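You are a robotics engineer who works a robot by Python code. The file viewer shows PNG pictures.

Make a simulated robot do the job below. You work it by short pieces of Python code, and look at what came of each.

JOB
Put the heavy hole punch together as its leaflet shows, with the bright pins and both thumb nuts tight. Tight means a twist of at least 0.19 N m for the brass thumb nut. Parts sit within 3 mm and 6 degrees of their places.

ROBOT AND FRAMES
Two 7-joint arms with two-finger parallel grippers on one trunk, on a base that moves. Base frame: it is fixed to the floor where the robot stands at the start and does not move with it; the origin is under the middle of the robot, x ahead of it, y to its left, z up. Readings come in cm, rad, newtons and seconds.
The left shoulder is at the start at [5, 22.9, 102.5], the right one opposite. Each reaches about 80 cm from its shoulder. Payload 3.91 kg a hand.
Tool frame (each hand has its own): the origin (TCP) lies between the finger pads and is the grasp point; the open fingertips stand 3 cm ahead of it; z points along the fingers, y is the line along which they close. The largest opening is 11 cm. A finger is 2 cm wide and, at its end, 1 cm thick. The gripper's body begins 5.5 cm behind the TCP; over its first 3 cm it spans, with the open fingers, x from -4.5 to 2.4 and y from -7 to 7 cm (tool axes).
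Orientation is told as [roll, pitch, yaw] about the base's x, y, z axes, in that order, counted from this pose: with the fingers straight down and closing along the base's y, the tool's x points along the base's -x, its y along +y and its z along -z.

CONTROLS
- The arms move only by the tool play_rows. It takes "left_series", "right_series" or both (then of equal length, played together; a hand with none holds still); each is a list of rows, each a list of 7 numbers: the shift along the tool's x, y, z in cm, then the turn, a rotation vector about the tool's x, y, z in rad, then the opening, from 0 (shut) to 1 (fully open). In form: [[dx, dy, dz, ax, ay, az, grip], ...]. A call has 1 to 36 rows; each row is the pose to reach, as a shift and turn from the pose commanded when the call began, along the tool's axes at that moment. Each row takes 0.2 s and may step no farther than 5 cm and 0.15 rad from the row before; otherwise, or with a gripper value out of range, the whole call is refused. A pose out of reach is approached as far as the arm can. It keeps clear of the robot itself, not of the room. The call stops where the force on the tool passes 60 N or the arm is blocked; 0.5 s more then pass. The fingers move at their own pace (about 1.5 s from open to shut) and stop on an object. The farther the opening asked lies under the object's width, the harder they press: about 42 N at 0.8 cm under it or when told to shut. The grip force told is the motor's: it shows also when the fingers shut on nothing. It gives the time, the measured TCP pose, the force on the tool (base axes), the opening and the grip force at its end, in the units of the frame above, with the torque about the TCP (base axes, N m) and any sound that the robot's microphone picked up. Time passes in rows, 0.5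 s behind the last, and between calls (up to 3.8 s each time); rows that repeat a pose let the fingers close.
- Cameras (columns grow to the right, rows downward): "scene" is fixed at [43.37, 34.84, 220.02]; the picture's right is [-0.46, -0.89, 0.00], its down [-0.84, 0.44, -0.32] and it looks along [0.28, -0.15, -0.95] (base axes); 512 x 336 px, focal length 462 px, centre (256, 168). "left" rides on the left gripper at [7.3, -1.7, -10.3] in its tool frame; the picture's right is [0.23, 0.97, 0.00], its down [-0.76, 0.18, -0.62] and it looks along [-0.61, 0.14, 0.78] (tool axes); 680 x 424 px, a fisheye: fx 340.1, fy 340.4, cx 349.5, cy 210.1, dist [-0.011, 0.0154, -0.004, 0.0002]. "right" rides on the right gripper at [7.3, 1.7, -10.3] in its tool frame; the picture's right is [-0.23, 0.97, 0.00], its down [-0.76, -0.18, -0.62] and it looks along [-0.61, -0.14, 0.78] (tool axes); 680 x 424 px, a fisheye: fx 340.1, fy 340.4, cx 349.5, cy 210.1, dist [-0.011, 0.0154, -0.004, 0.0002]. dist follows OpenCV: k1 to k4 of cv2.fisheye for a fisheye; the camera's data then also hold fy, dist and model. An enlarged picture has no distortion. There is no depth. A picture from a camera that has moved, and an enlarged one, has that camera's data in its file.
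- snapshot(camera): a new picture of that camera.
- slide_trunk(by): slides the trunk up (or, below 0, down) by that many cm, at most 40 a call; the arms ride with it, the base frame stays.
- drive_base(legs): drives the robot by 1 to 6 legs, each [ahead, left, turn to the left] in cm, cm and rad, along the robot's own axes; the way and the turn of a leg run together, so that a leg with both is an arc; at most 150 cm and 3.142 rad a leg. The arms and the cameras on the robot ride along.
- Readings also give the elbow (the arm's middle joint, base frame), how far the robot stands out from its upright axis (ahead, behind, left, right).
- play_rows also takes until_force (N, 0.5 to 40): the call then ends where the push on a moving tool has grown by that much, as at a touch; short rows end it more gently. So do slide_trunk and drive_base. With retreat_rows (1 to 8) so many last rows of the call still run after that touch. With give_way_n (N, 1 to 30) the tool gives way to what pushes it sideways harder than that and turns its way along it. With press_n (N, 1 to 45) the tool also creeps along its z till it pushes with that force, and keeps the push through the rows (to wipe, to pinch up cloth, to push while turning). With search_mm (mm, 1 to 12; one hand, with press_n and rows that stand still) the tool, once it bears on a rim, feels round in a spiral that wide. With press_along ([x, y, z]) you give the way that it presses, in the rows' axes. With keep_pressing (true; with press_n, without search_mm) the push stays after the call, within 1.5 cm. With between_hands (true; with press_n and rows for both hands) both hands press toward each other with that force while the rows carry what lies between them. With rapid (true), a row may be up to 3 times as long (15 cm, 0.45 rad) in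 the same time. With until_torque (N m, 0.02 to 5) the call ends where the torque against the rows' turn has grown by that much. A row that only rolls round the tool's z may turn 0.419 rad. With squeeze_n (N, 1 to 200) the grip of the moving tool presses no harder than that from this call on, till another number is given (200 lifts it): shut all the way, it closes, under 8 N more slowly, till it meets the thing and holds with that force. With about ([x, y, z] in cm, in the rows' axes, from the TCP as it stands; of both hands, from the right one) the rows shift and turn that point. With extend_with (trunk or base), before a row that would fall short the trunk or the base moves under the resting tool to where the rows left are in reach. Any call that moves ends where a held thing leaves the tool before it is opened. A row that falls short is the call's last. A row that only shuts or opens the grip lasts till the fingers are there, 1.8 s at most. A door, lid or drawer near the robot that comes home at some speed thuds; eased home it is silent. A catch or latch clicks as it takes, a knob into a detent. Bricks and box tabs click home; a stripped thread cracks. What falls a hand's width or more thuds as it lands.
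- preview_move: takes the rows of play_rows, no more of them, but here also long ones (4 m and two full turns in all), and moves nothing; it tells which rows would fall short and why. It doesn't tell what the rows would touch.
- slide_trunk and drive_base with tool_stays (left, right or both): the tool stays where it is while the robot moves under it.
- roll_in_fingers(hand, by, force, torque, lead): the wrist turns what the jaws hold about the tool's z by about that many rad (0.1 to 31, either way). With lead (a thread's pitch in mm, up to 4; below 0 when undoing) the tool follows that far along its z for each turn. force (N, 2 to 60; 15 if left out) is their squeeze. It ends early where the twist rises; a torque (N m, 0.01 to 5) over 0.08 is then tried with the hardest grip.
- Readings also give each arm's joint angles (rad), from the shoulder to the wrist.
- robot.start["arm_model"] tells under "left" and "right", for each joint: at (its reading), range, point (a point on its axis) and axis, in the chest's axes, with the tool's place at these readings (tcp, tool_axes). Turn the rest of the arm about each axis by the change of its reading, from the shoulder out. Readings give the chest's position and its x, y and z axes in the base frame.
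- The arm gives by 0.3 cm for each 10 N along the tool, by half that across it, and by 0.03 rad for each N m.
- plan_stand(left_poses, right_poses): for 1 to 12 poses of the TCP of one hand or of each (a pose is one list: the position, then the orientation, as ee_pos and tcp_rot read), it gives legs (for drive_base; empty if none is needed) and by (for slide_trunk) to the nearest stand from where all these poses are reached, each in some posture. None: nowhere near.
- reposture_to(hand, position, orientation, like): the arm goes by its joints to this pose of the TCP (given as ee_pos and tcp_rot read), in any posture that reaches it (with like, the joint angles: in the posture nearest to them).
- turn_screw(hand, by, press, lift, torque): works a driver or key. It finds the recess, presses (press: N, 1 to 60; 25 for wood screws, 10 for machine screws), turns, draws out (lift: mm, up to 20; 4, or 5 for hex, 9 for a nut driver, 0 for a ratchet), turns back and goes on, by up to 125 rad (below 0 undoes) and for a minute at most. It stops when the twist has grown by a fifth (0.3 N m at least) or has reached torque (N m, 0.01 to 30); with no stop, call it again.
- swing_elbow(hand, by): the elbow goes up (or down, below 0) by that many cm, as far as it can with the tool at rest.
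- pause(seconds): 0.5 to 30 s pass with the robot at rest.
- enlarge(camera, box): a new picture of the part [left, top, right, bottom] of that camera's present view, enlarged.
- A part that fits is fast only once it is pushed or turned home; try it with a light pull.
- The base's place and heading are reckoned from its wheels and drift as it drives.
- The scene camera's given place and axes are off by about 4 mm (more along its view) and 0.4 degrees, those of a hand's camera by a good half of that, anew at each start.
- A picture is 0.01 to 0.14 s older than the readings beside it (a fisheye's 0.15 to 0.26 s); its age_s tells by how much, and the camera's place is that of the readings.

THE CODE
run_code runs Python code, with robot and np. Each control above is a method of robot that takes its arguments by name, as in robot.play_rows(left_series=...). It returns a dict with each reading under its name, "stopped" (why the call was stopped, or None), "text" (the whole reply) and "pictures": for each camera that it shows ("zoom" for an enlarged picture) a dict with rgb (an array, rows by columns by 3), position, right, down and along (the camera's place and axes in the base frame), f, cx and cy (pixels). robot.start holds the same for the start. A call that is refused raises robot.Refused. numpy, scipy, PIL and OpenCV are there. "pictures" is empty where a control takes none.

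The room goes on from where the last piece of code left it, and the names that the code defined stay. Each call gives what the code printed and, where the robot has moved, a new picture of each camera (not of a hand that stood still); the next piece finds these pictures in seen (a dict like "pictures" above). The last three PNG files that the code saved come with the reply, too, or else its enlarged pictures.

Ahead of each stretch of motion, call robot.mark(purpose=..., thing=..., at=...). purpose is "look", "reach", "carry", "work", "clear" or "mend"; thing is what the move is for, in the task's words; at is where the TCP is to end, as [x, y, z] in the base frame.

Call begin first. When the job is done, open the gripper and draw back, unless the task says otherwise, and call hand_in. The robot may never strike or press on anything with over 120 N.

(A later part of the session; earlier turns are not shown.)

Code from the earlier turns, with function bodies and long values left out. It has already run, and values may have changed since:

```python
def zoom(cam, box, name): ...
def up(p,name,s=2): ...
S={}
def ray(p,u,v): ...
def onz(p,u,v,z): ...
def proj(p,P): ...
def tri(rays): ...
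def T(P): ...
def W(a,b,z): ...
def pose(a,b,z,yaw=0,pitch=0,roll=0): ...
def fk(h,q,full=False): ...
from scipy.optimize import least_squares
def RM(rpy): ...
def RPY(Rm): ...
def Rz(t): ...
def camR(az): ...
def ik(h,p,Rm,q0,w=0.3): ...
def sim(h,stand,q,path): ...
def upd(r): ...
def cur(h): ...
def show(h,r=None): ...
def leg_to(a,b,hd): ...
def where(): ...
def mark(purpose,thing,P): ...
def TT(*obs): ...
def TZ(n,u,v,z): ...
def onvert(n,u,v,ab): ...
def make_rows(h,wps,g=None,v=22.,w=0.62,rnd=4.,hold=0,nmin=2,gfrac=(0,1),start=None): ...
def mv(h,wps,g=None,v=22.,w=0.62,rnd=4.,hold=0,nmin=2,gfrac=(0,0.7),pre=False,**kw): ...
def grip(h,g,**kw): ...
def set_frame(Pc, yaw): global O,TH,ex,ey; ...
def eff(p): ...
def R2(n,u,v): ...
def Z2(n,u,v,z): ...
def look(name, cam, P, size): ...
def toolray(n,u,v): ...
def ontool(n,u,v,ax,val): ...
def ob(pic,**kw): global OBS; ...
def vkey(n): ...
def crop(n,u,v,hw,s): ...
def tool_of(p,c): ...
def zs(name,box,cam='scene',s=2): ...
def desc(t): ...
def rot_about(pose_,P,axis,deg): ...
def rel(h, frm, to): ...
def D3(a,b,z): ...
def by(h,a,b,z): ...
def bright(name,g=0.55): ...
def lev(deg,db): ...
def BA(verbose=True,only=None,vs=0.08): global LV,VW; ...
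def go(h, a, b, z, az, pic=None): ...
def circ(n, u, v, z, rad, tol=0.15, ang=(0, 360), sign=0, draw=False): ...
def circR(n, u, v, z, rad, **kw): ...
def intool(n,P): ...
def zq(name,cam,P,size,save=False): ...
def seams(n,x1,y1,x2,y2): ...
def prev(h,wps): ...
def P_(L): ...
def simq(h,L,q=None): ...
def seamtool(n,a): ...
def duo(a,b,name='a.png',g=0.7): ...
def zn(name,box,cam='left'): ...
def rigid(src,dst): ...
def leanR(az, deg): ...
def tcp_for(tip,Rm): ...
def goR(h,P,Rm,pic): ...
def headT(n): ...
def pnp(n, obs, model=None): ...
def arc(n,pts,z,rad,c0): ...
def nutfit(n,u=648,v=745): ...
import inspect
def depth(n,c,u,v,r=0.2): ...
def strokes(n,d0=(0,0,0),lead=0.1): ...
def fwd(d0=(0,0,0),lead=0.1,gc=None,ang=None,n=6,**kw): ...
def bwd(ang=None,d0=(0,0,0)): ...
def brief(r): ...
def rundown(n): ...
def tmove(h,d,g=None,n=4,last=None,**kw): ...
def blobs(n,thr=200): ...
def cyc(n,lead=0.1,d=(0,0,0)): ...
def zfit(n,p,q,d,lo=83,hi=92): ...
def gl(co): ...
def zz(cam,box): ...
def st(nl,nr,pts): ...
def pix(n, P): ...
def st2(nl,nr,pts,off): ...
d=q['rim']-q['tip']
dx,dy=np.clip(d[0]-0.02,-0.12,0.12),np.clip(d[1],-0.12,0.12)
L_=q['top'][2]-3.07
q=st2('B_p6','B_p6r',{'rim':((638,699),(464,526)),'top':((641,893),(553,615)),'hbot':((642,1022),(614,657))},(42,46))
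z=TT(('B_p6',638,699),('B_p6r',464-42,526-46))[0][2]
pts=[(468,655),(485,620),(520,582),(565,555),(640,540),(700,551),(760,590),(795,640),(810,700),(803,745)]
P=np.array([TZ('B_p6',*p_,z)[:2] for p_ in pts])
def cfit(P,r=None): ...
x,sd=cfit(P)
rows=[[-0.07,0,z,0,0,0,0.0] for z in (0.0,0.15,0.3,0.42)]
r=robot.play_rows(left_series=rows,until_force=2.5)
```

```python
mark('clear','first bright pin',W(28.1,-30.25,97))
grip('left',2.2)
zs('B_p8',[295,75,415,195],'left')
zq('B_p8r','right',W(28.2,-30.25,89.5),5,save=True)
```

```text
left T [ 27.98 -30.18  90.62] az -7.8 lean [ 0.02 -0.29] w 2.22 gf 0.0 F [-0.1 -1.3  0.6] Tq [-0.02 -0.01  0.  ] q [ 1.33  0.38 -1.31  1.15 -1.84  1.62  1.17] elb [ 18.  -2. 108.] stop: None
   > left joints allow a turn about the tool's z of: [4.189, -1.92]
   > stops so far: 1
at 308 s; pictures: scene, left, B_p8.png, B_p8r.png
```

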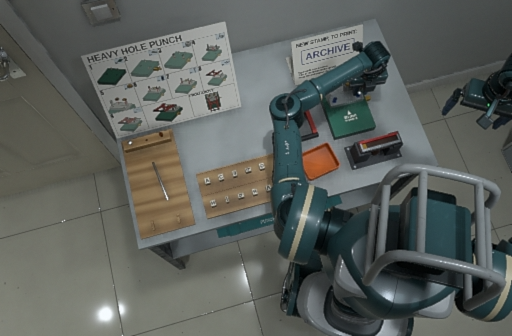

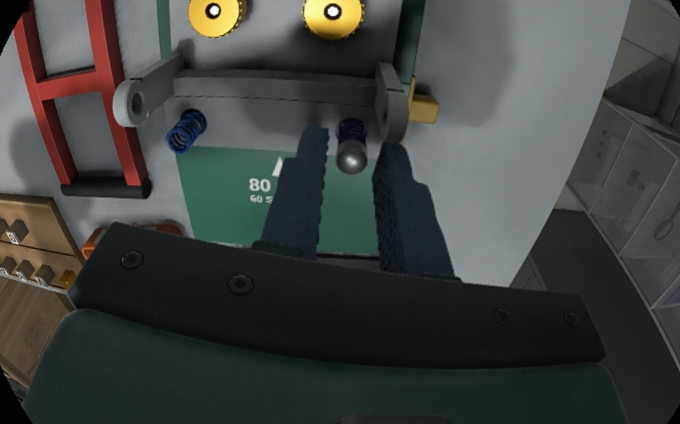

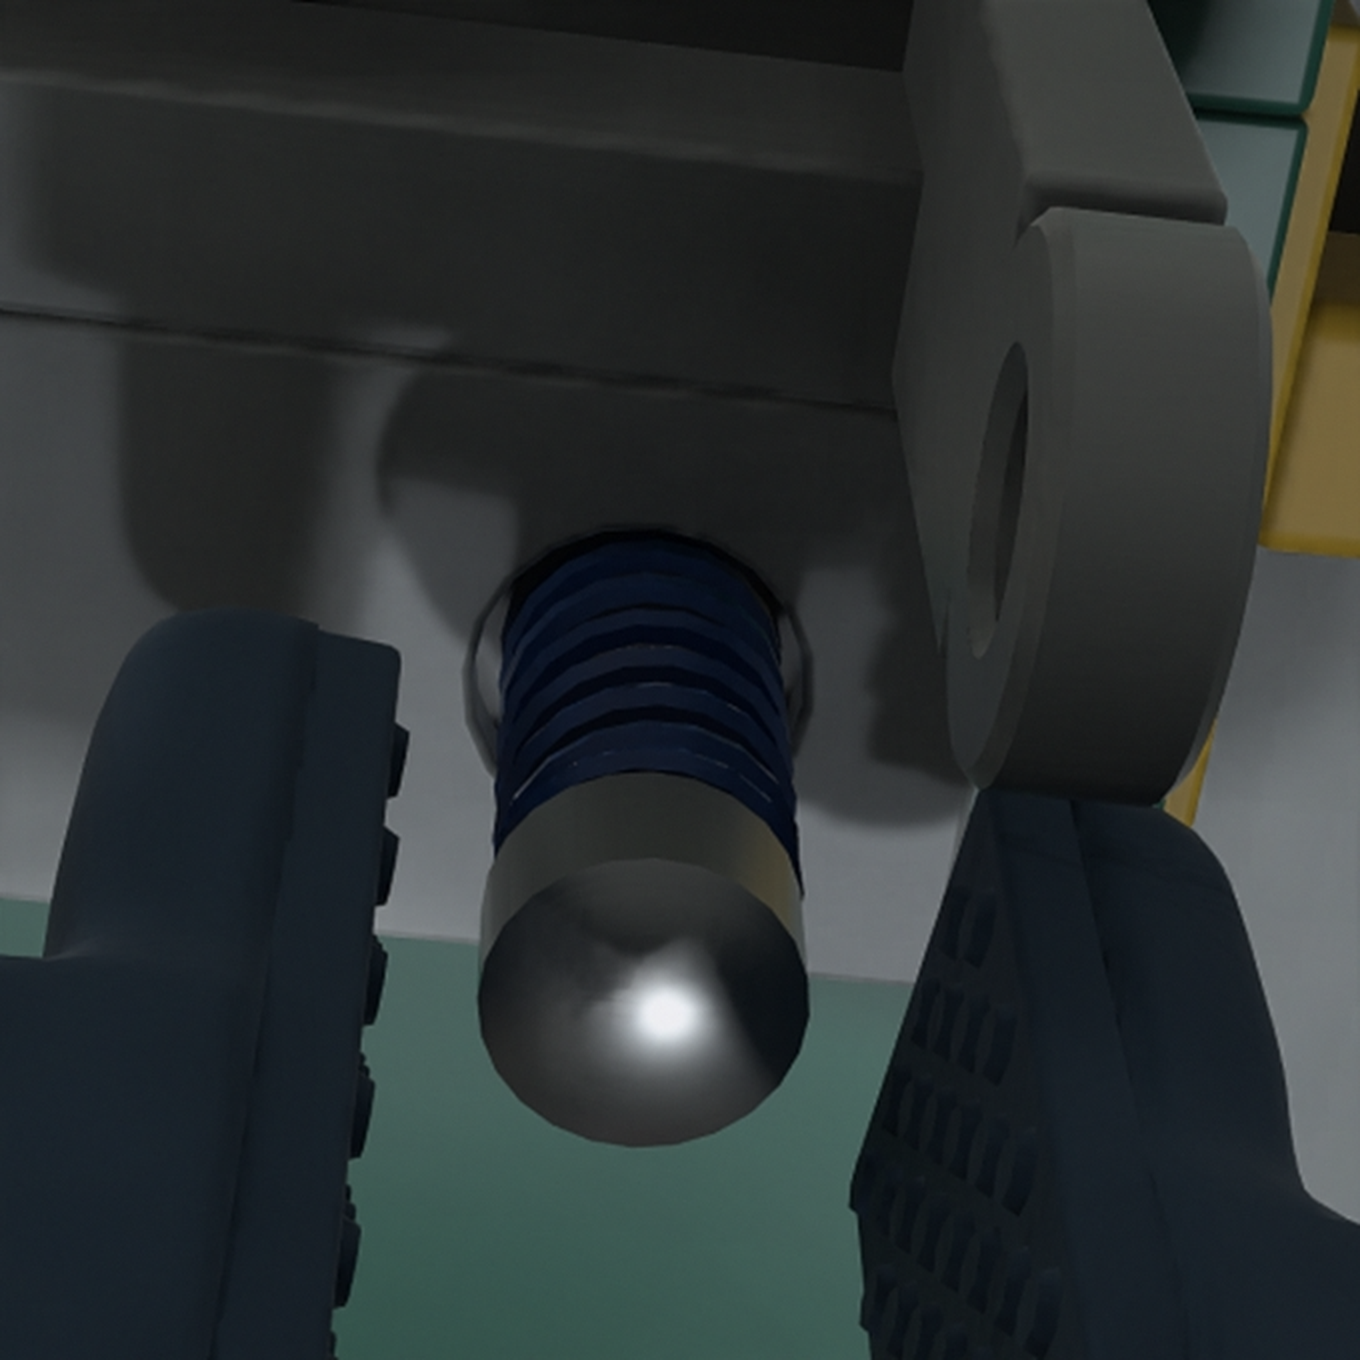

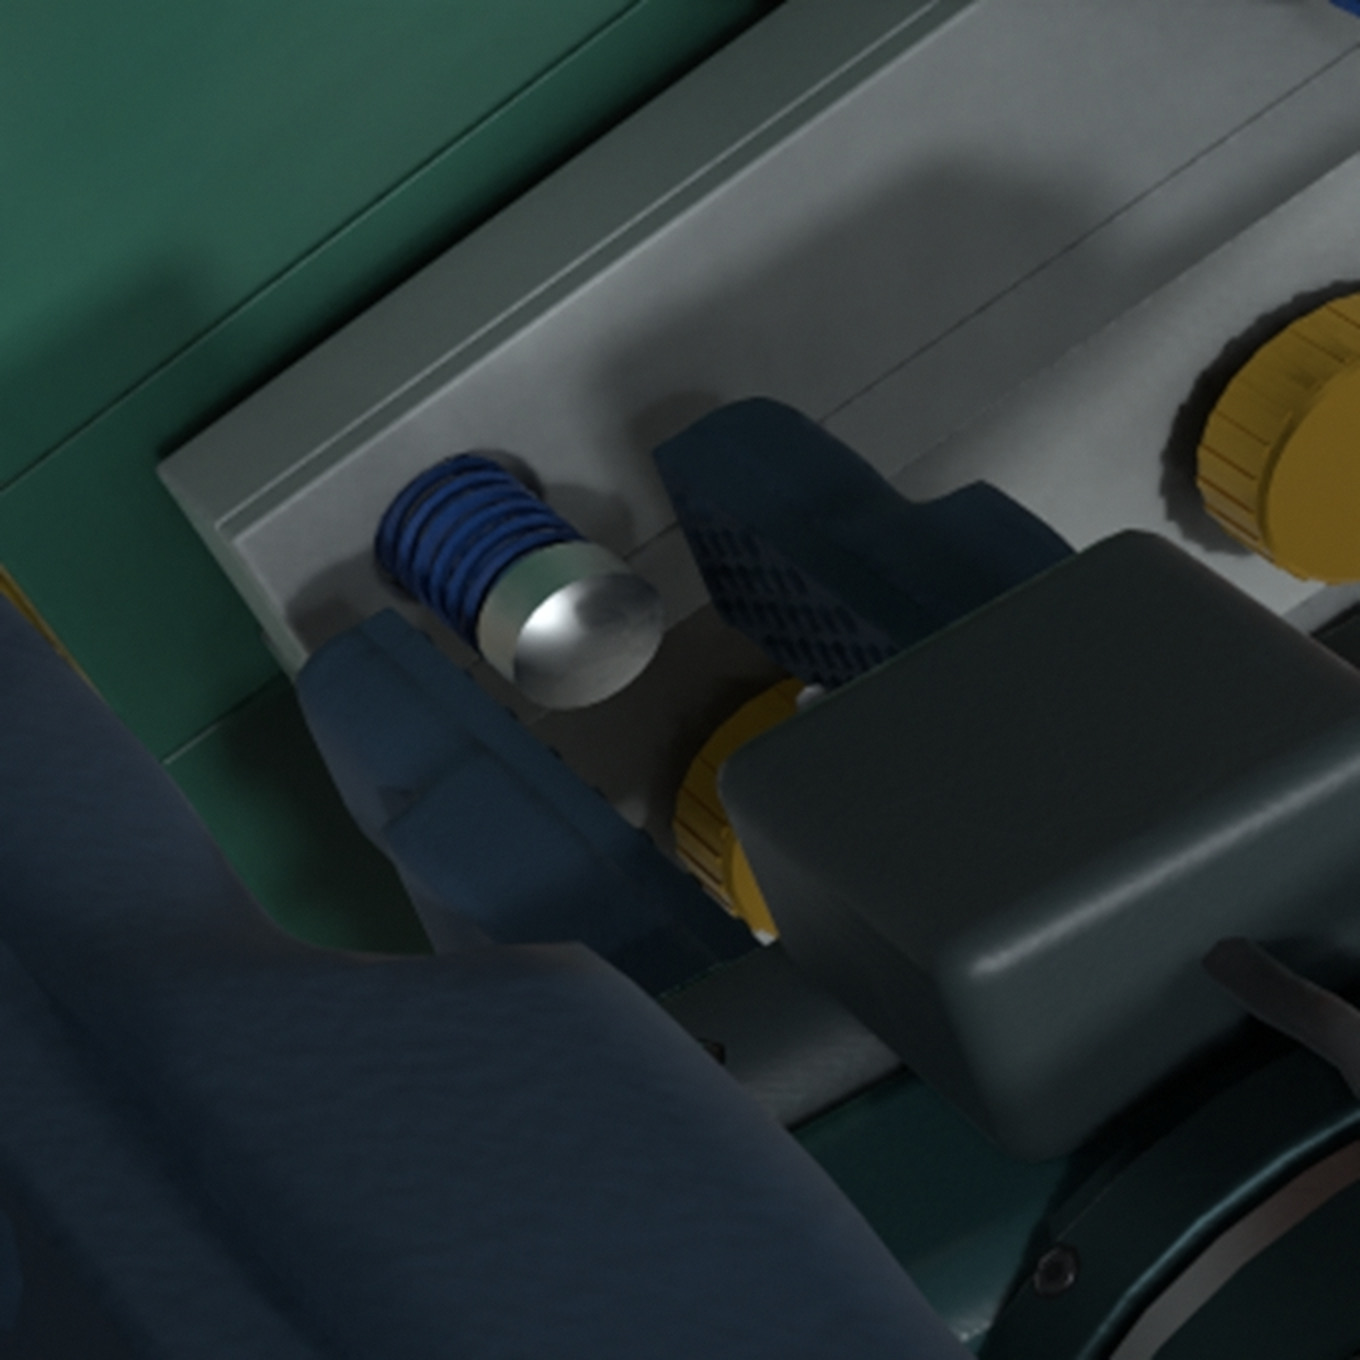

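```python
a,b,z=T(cur('left')[0])
wps=P_([(a,b,98,-7.8),(27,10,95,-5),(32.0,44.05,94.5,-3),(32.0,44.05,90.6,-3)])
if prev('left',wps):
    mark('reach','second bright pin',W(32.1,44.1,87.0))
    mv('left',wps,g=3.0,rnd=2.5,gfrac=(0.3,0.7),hold=1)
    zs('B_q1',[295,75,415,195],'left')
    zs('B_q1w',[290,20,590,220],'left')
```

```text
every row is in reach
left T [32.17 44.05 90.91] az -3.0 lean [-0.17  0.12] w 2.82 gf 0.0 F [ 0.   0.8 -1. ] Tq [-0.03  0.    0.01] q [ 1.05  1.65 -1.43  0.76 -1.27  1.35 -0.41] elb [  5.  32. 116.] stop: None
   > left joints allow a turn about the tool's z of: [2.443, -3.316]
   > stops so far: 1
at 313 s; pictures: scene, left, B_q1.png, B_q1w.png
```

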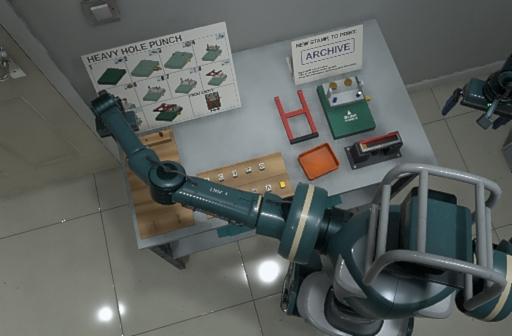

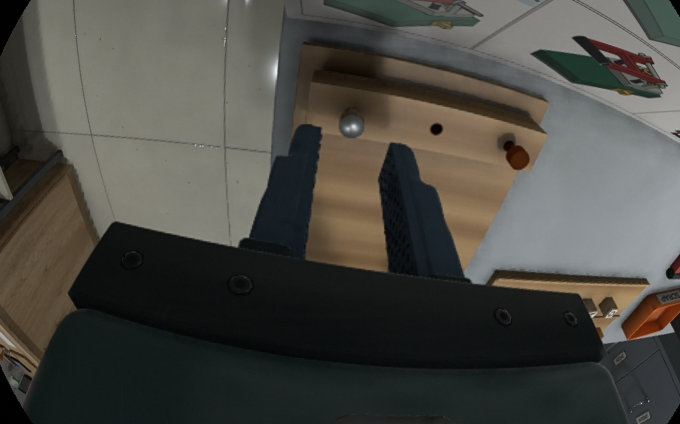

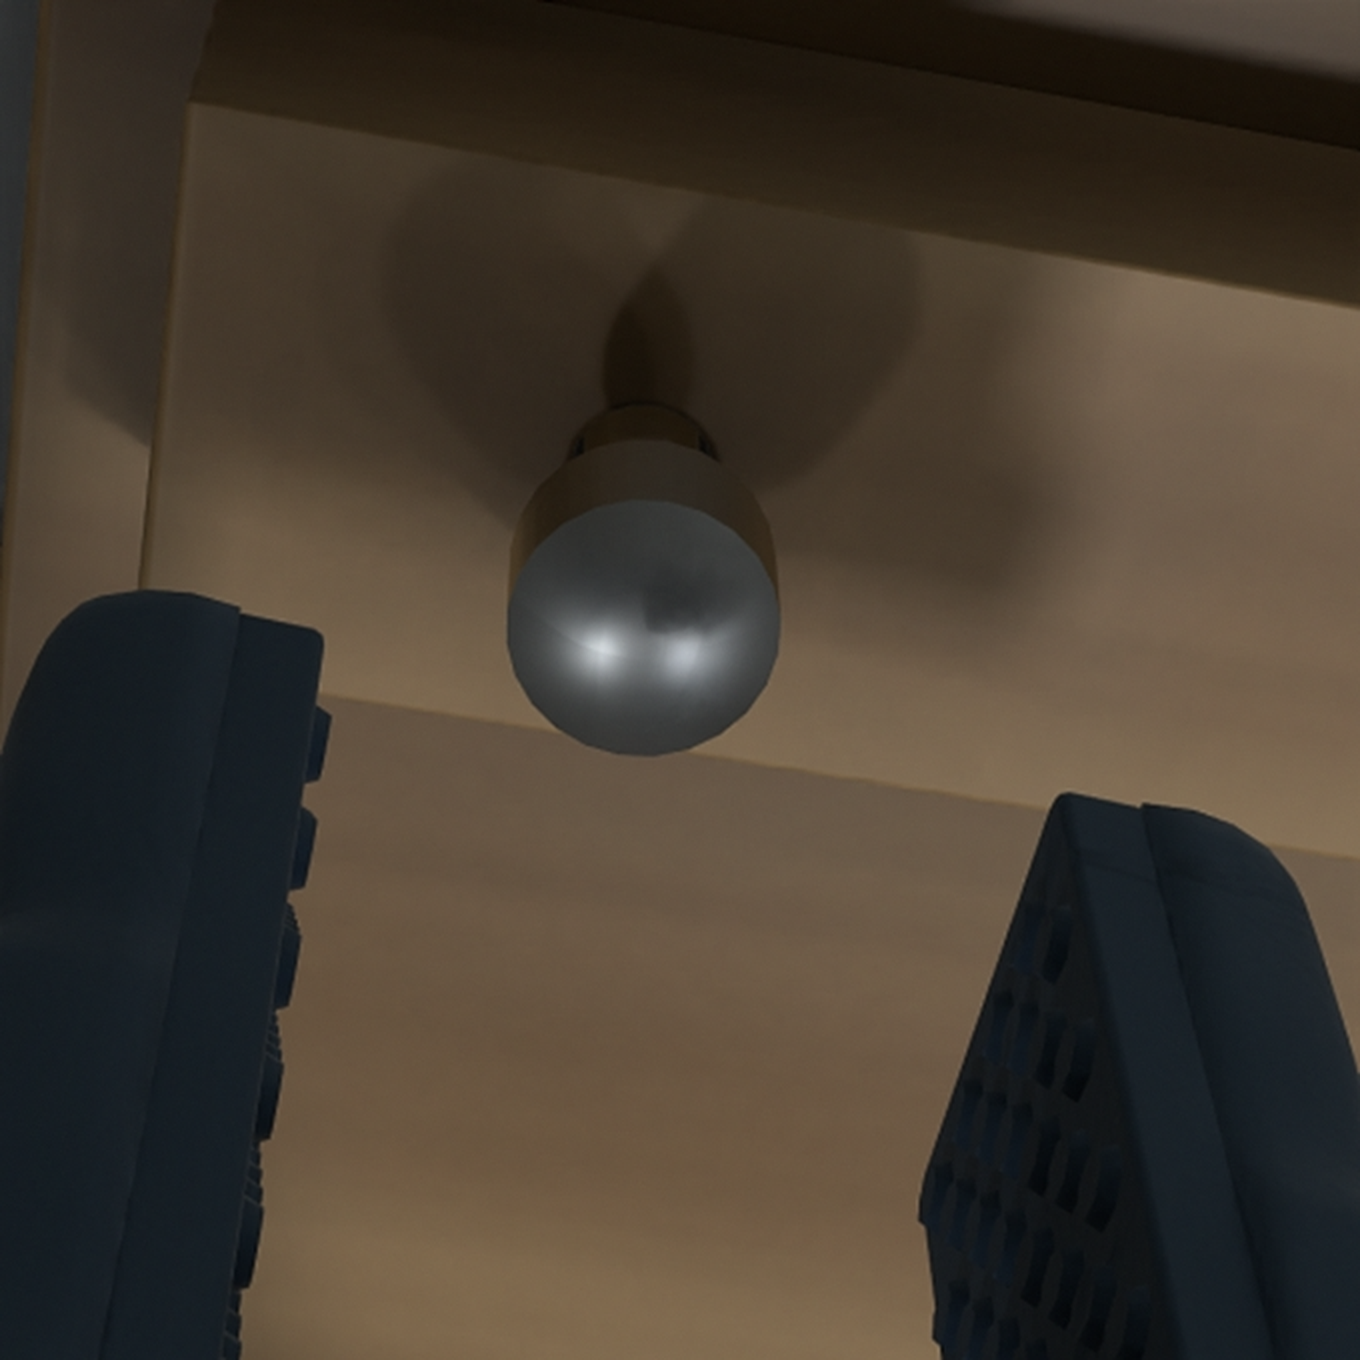

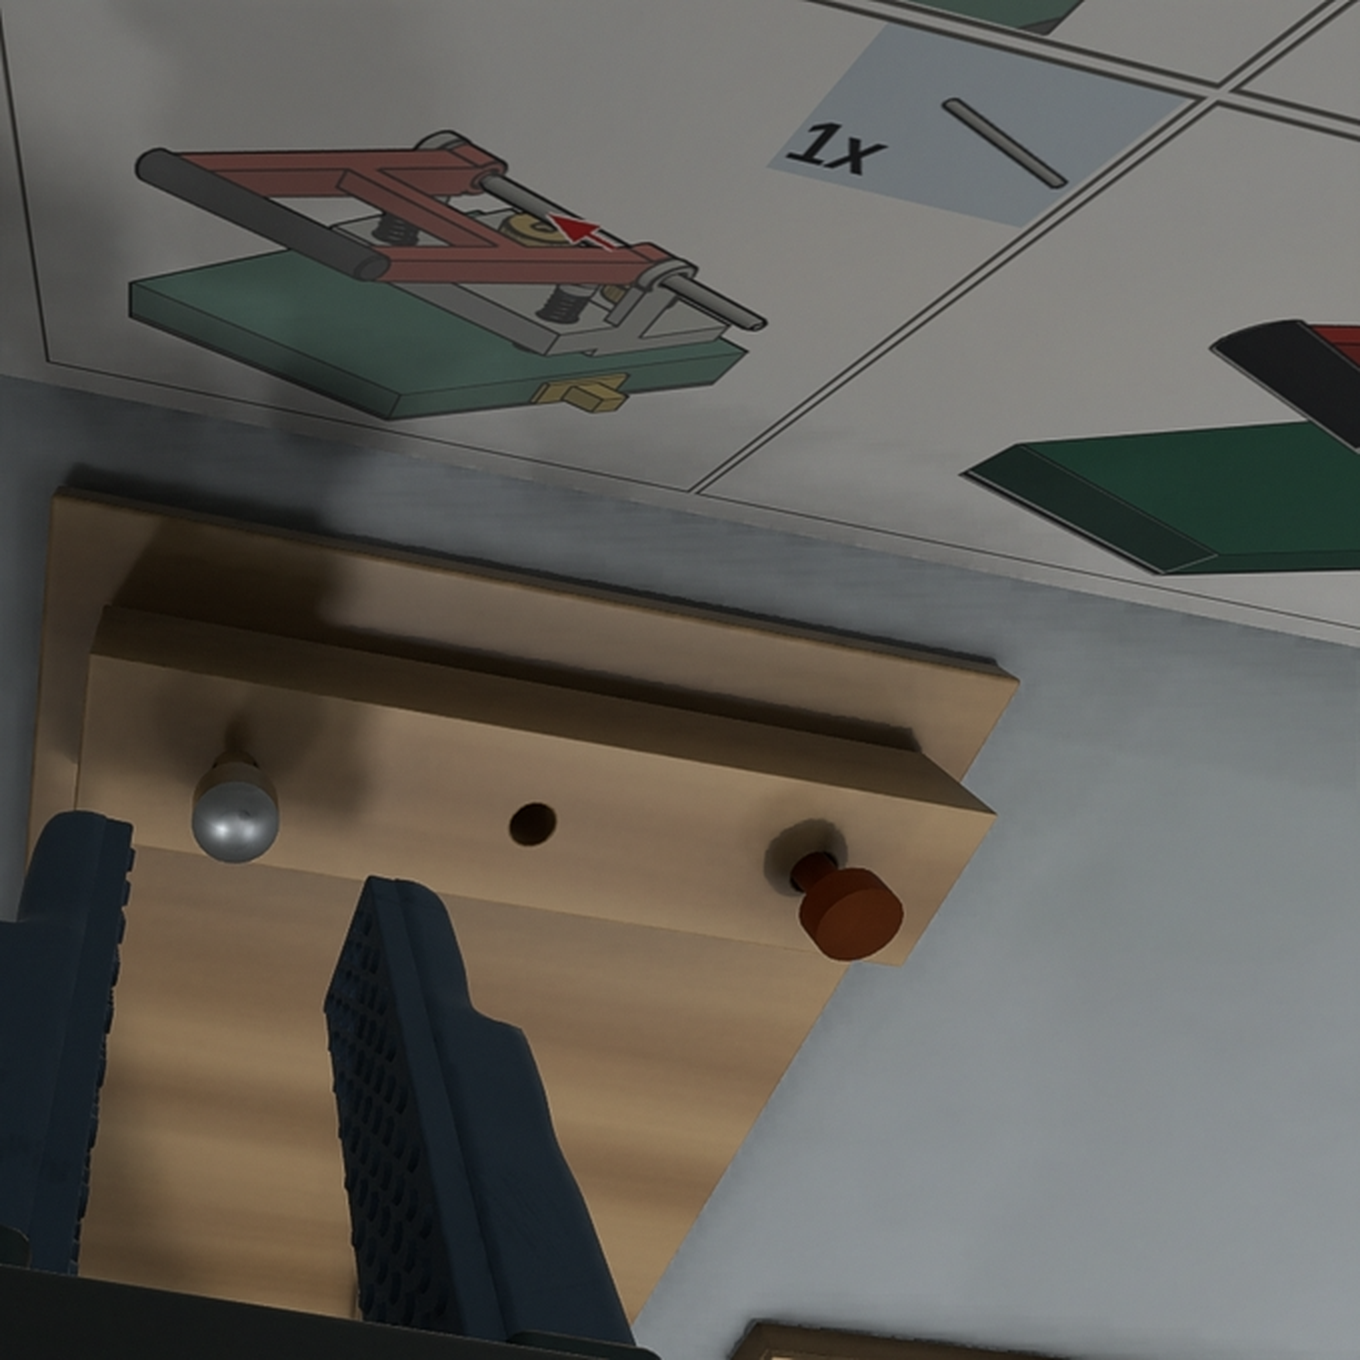

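```python
print(ontool('B_q1',644,625,2,6.12))
r=tmove('left',(-0.16,0.02,3.75),g=2.4,n=5,last=0,squeeze_n=18)
zn('B_q2',[295,85,415,205],'left')
if 1.1<r['left_width']<1.35:
    mark('carry','second bright pin',W(28.2,-22.25,90.4))
    tmove('left',(0,0,-3.4),n=6)
    a,b,z=T(cur('left')[0])
    wps=P_([(a,b,95,-3),(27,10,97,0),(28.1,-22.28,99.5,3),(28.1,-22.28,94.6,3)])
    if prev('left',wps):
        mv('left',wps,rnd=2.5,hold=1)
        zs('B_q4',[295,75,415,195],'left')
        zq('B_q4r','right',W(28.2,-22.25,89),5,save=True)
```

```text
[-0.129  0.062  6.12 ]
left T [31.89 43.98 87.  ] az -3.0 lean [-0.16  0.18] w 1.16 gf 15.4 F [-0.8 -0.3 -0.6] Tq [-0.04  0.03 -0.01] q [ 0.98  1.62 -1.53  0.74 -1.13  1.24 -0.44] elb [  6.  32. 115.] stop: None
   > left joints allow a turn about the tool's z of: [2.443, -3.316]
   > stops so far: 1
left T [31.79 43.89 90.48] az -3.0 lean [-0.16  0.18] w 1.16 gf 15.4 F [-0.4 -0.5  0.4] Tq [0.01 0.   0.02] q [ 1.02  1.67 -1.44  0.8  -1.24  1.32 -0.39] elb [  5.  32. 116.] stop: None
   > left joints allow a turn about the tool's z of: [2.618, -3.316]
   > stops so far: 1
every row is in reach
left T [ 28.24 -22.47  94.54] az 2.9 lean [-0.11 -0.18] w 1.16 gf 15.0 F [0.1 0.  0. ] Tq [ 0.01 -0.01 -0.01] q [ 1.35  0.65 -1.28  1.45 -1.76  1.7   1.39] elb [ 20.   7. 110.] stop: None
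   > left joints allow a turn about the tool's z of: [4.363, -1.571]
   > stops so far: 1
at 321 s; pictures: scene, left, B_q4.png, B_q4r.png
```

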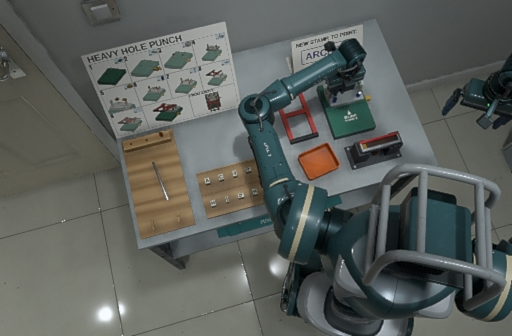

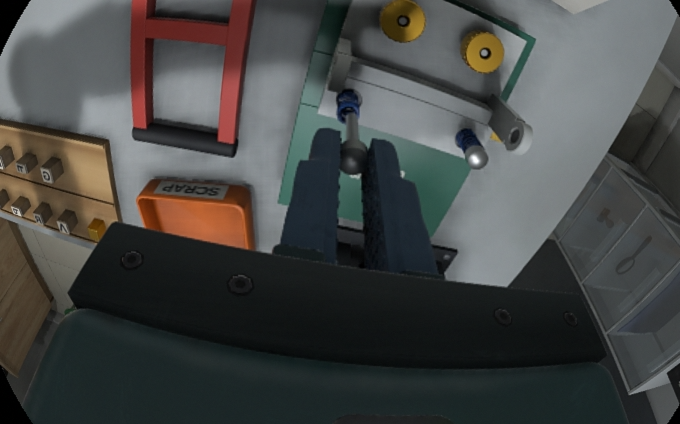

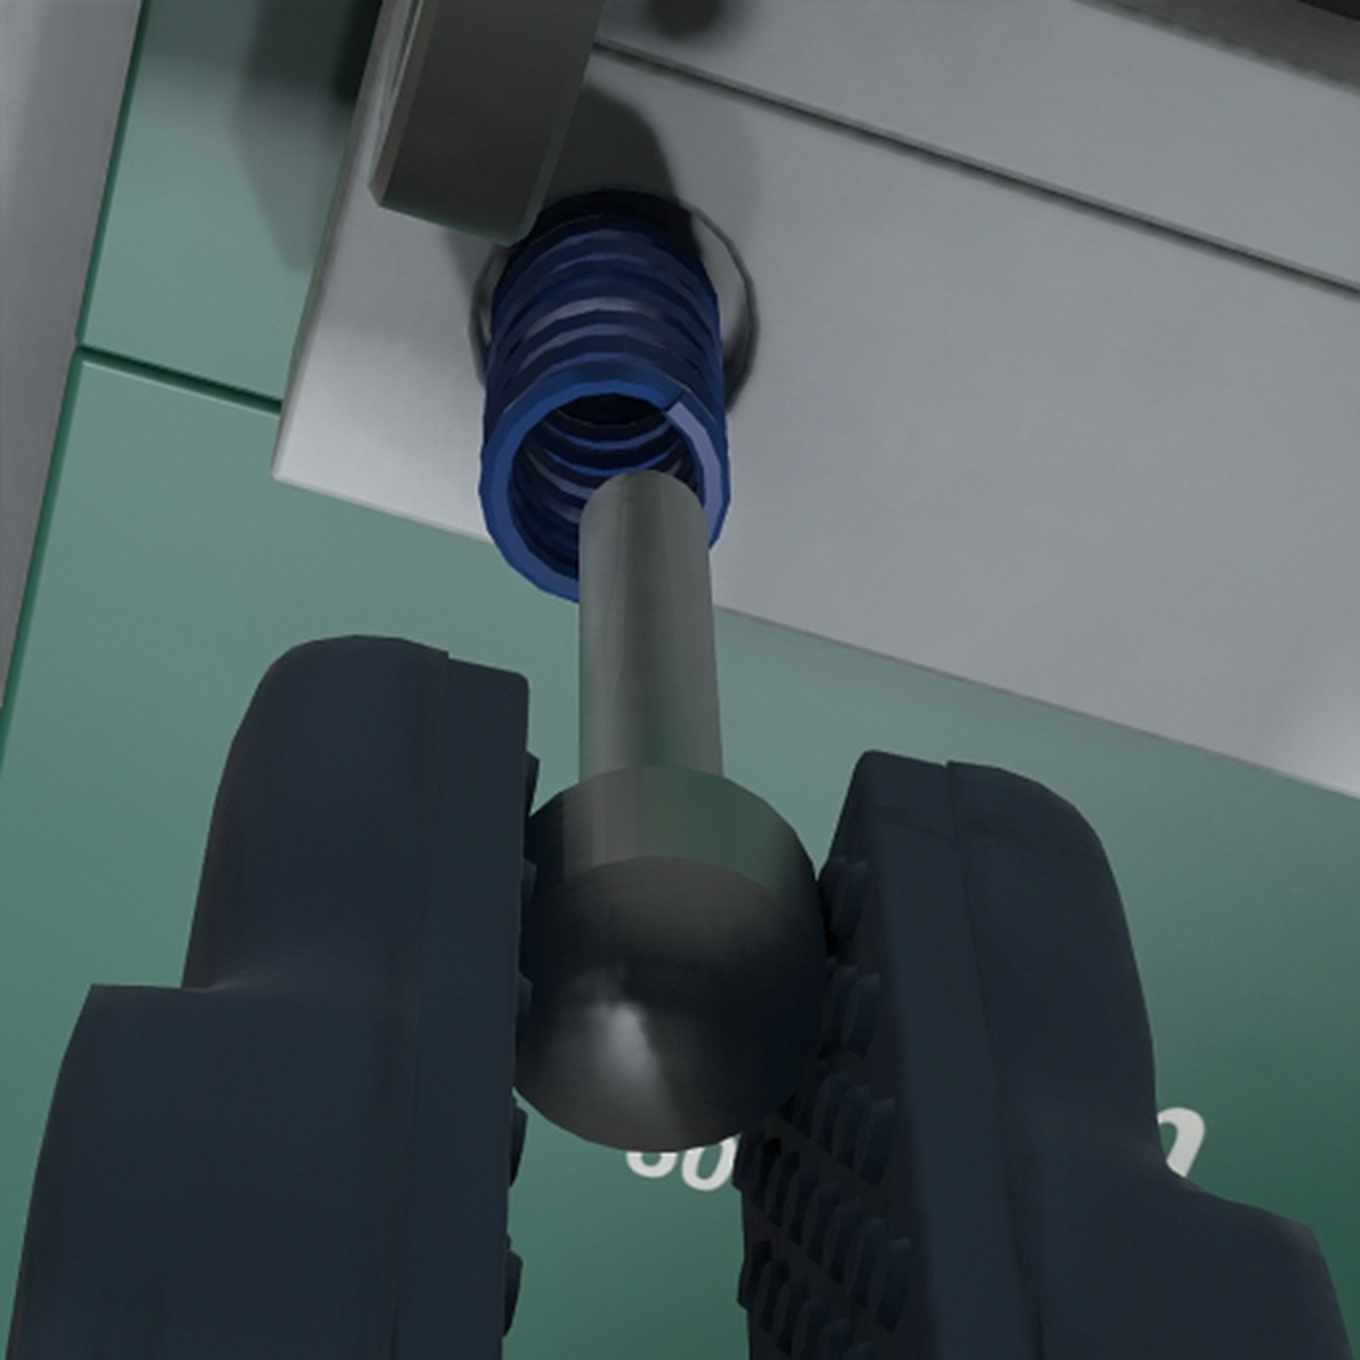

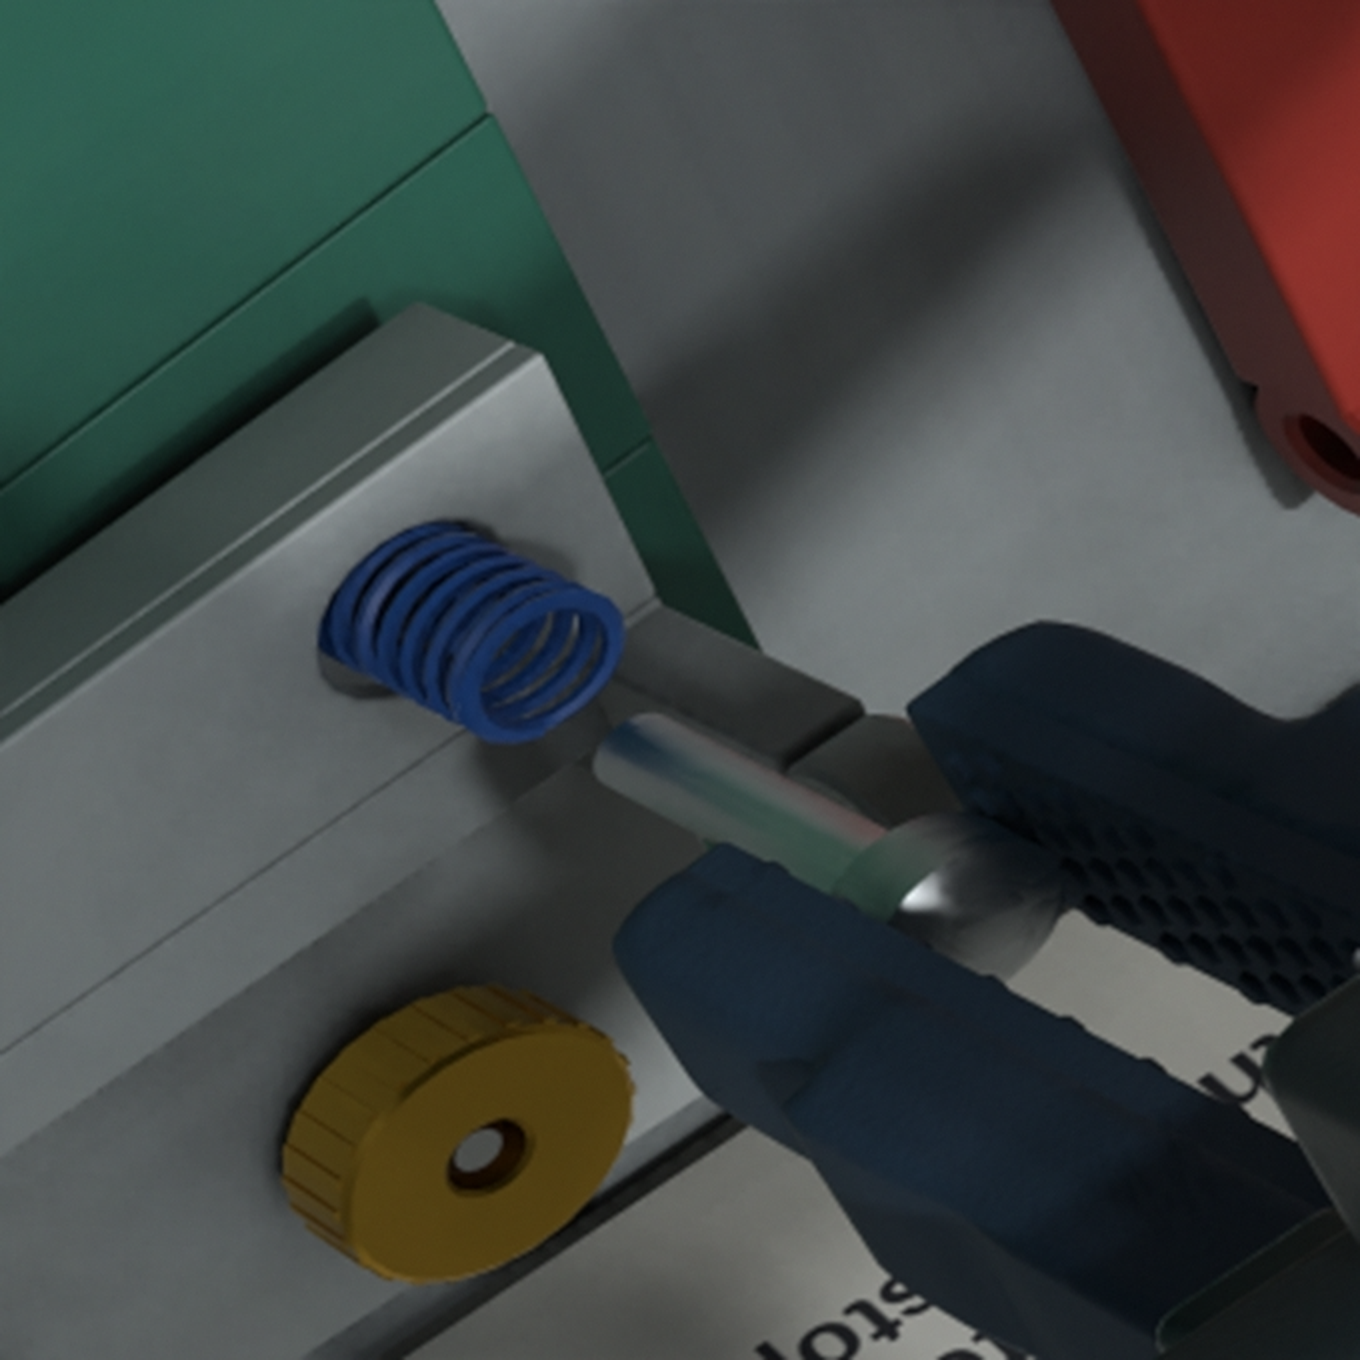

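```python
tp,tR=S['B_q4']['tool']
off=np.array((908,708))-pix('B_q4r',tp+tR@np.array((-1,-0.6,2.9))); print(off)
q=st2('B_q4','B_q4r',{'rim':((614,325),(413,609)),'top':((605,489),(538,665)),'tip':((643,530),(642,752)),'hbot':((660,905),(922,893)),'htop':((663,1000),(975,912))},off)
print(q['rim']-q['tip'])
```

```text
[12.382 32.378]
rim [ 28.294 -22.154  85.251] [0.03 0.03] tool [ 0.061 -0.141  9.419]
top [ 28.167 -22.144  87.187] [0.03 0.03] tool [-0.069 -0.151  7.483]
tip [ 28.56  -22.221  88.512] [0.03 0.03] tool [ 0.316 -0.05   6.158]
hbot [ 28.57  -22.265  92.078] [0.01 0.01] tool [0.317 0.006 2.593]
htop [ 28.516 -22.286  92.705] [0.03 0.03] tool [0.261 0.027 1.966]
[-0.256 -0.091  3.261]
at 321 s; pictures: none, as the robot has not moved
```

```python
tmove('left',(-0.29,-0.11,1.05),n=4)
zs('B_q5',[295,75,415,195],'left')
zq('B_q5r','right',W(28.2,-22.25,89),5,save=True)
```

```text
left T [ 27.79 -22.05  93.57] az 2.9 lean [-0.11 -0.18] w 1.16 gf 15.2 F [-0.2  0.4  0. ] Tq [ 0.01  0.04 -0.04] q [ 1.33  0.66 -1.29  1.47 -1.77  1.68  1.4 ] elb [ 19.   7. 109.] stop: None
   > left joints allow a turn about the tool's z of: [4.363, -1.571]
   > stops so far: 1
at 322 s; pictures: scene, left, B_q5.png, B_q5r.png
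```

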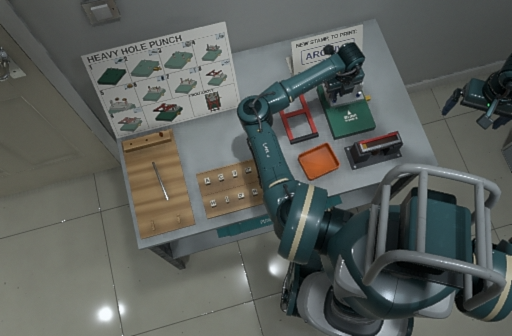

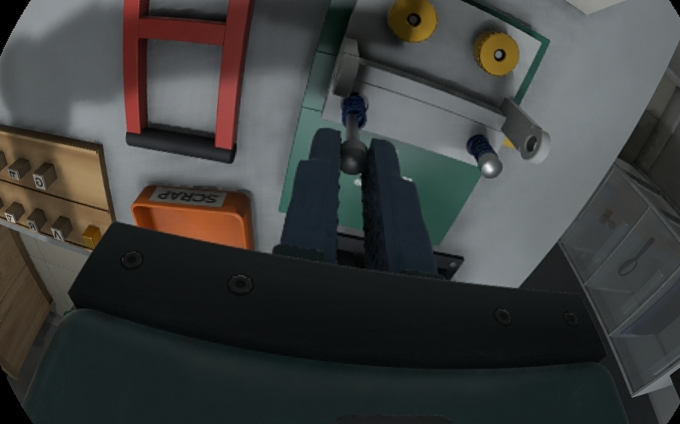

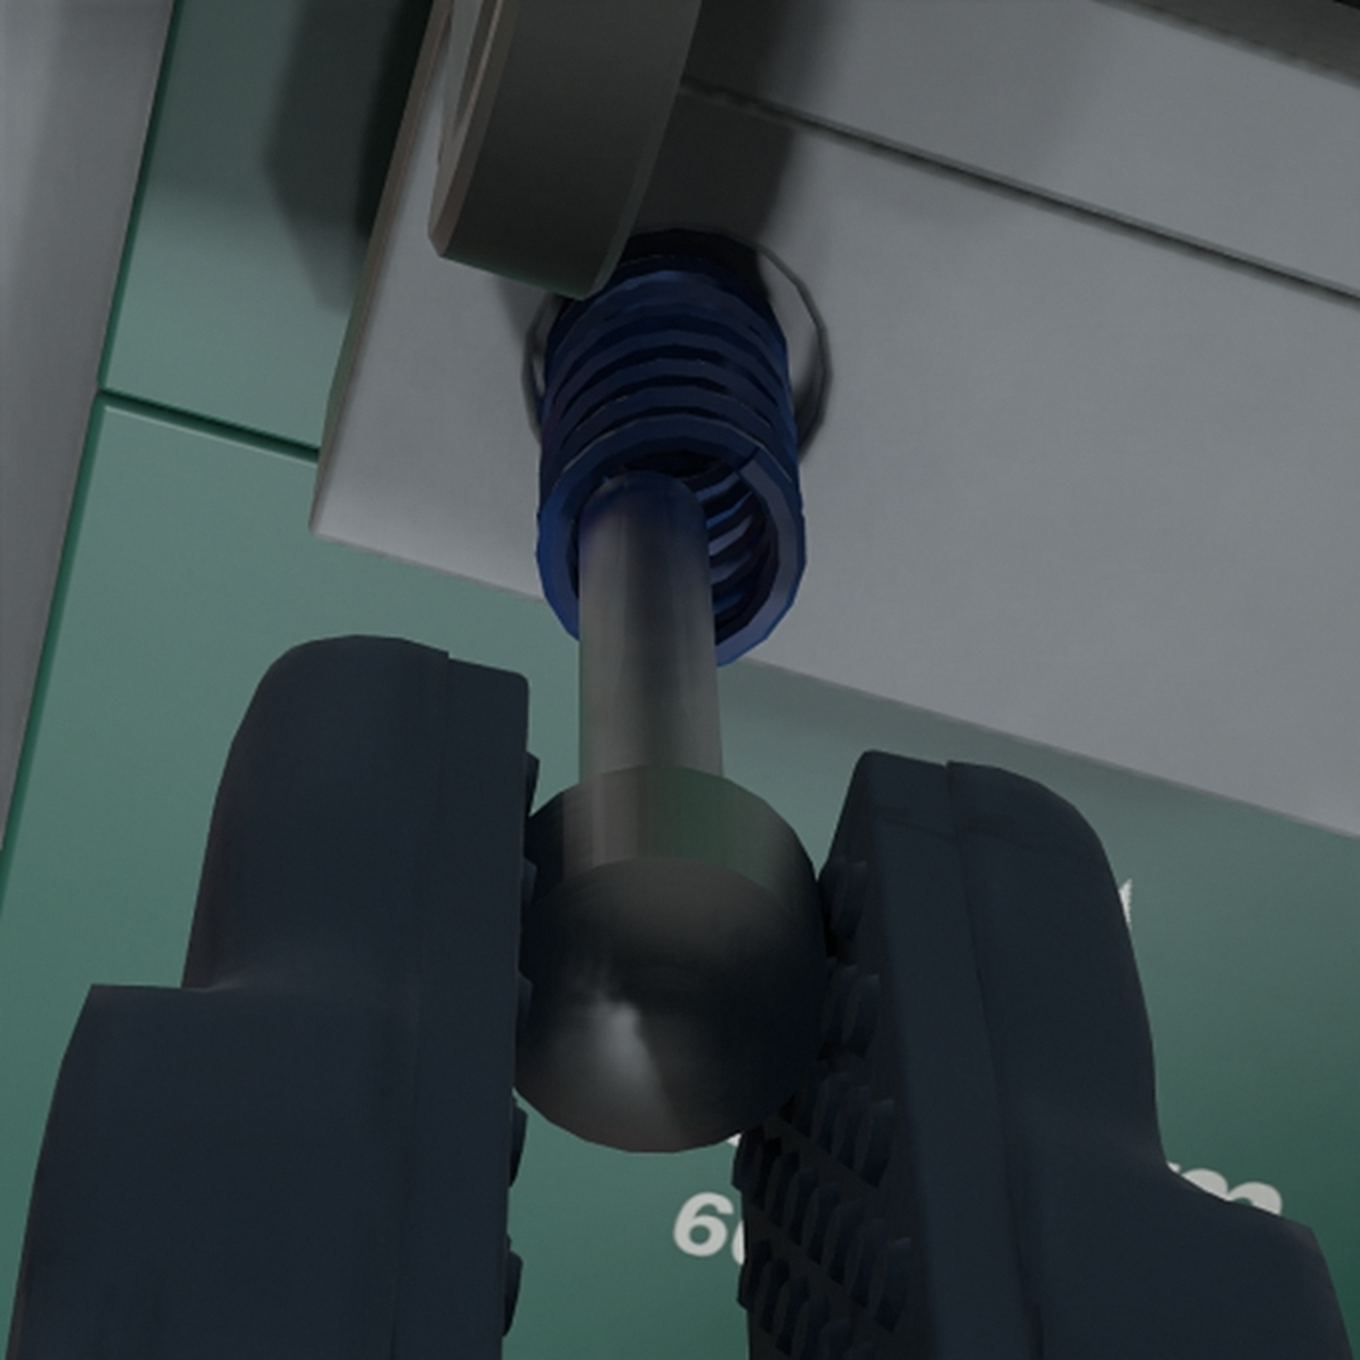

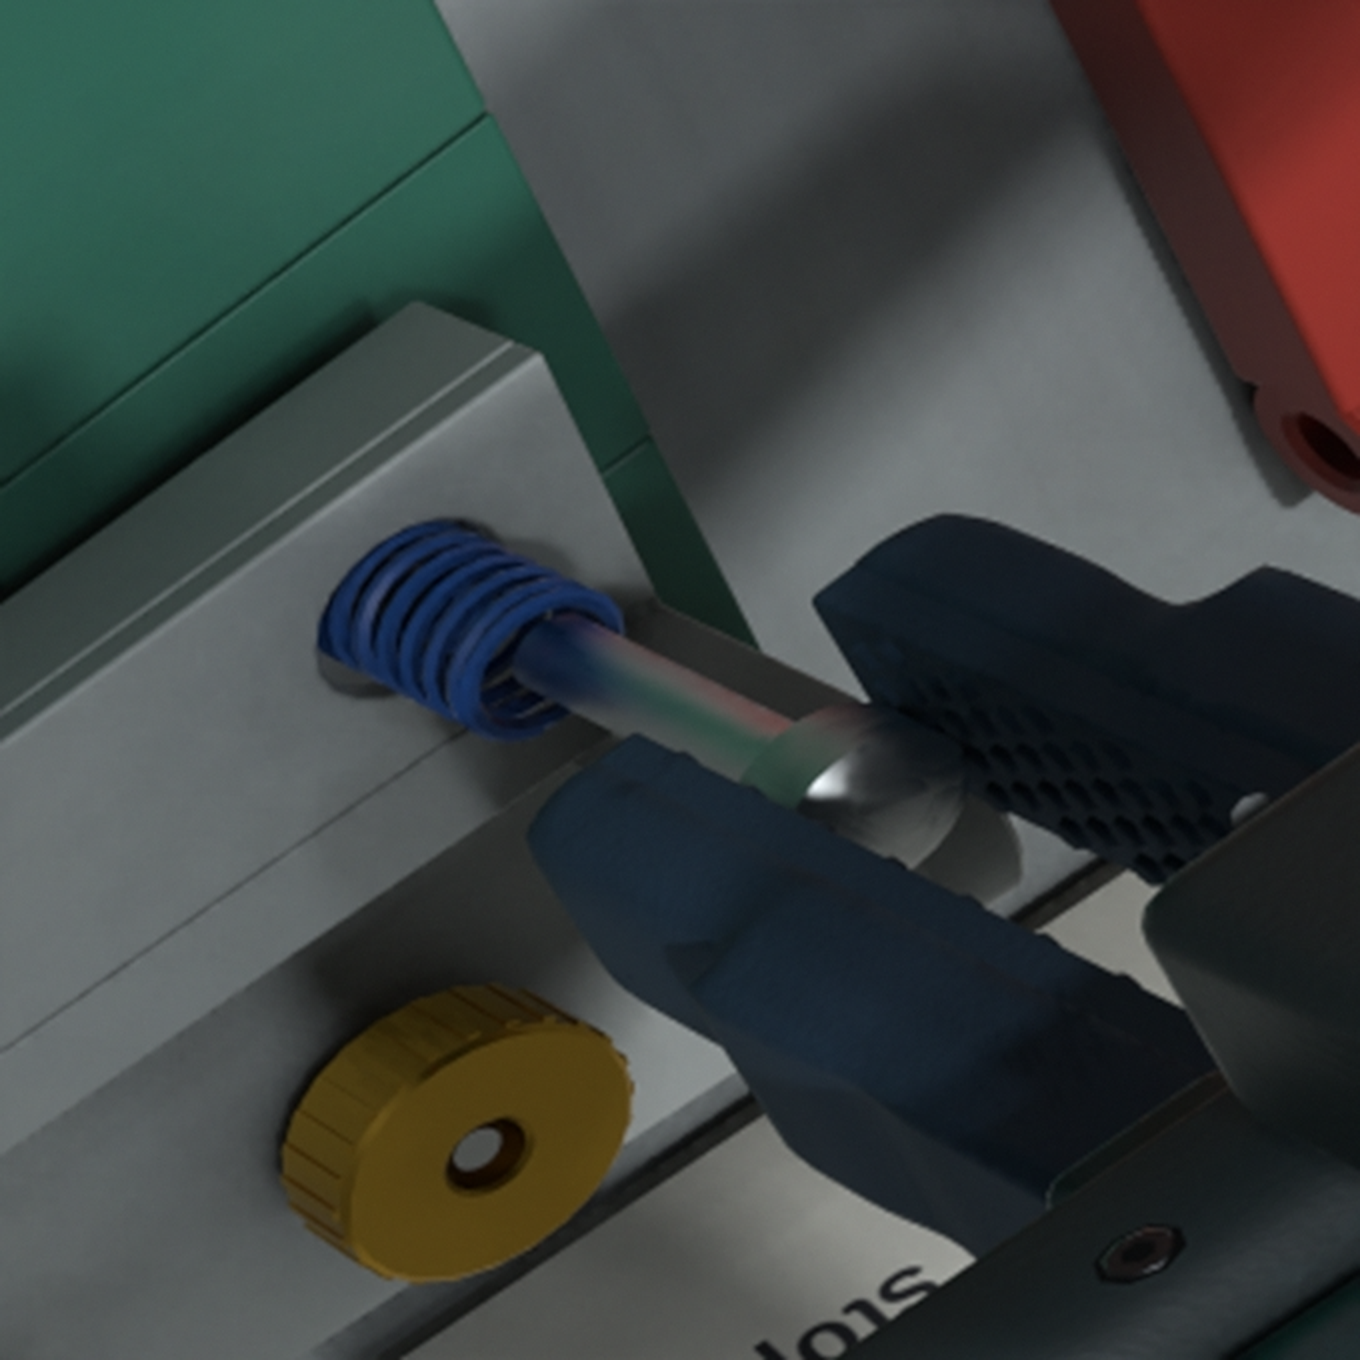

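```python
tp,tR=S['B_q5']['tool']
off=np.array((814,602))-pix('B_q5r',tp+tR@np.array((-1,-0.6,2.9))); print(off)
q=st2('B_q5','B_q5r',{'rim':((677,371),(412,608)),'top':((670,550),(537,664)),'tip':((643,530),(558,652)),'hbot':((660,905),(828,785))},off)
d=q['rim']-q['tip']; print(d)
dx,dy=np.clip(d[0]-0.07,-0.15,0.15),np.clip(d[1],-0.17,0.17)
gap=q['top'][2]-q['tip'][2]
rows=[[dx,dy,z,0,0,0,0.0] for z in [0.0]+[gap+v for v in (0.1,0.6,1.1,1.6,1.95,2.15,2.3,2.5,2.7,2.85)]]
r=robot.play_rows(left_series=rows,until_force=2.5); upd(r); show('left',r)
zs('B_q6',[295,75,415,195],'left')
zq('B_q6r','right',W(28.2,-22.25,89),5,save=True)
```

```text
[12.112  9.207]
rim [ 28.342 -22.288  85.463] [0.04 0.04] tool [0.388 0.118 8.073]
top [ 28.211 -22.267  87.39 ] [0.04 0.04] tool [0.254 0.096 6.147]
tip [ 28.262 -22.12   87.369] [0.03 0.03] tool [ 0.313 -0.049  6.168]
hbot [ 28.272 -22.166  90.939] [0. 0.] tool [0.315 0.007 2.597]
[0.075 0.167 1.905]
left T [ 27.69 -22.24  90.7 ] az 2.9 lean [-0.11 -0.18] w 1.16 gf 15.3 F [-0.1 -0.2  0. ] Tq [ 0.01 -0.02  0.03] q [ 1.28  0.65 -1.31  1.46 -1.8   1.63  1.4 ] elb [ 19.   7. 108.] stop: None
   > left joints allow a turn about the tool's z of: [4.363, -1.571]
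   > stops so far: 1
at 325 s; pictures: scene, left, B_q6.png, B_q6r.png
```

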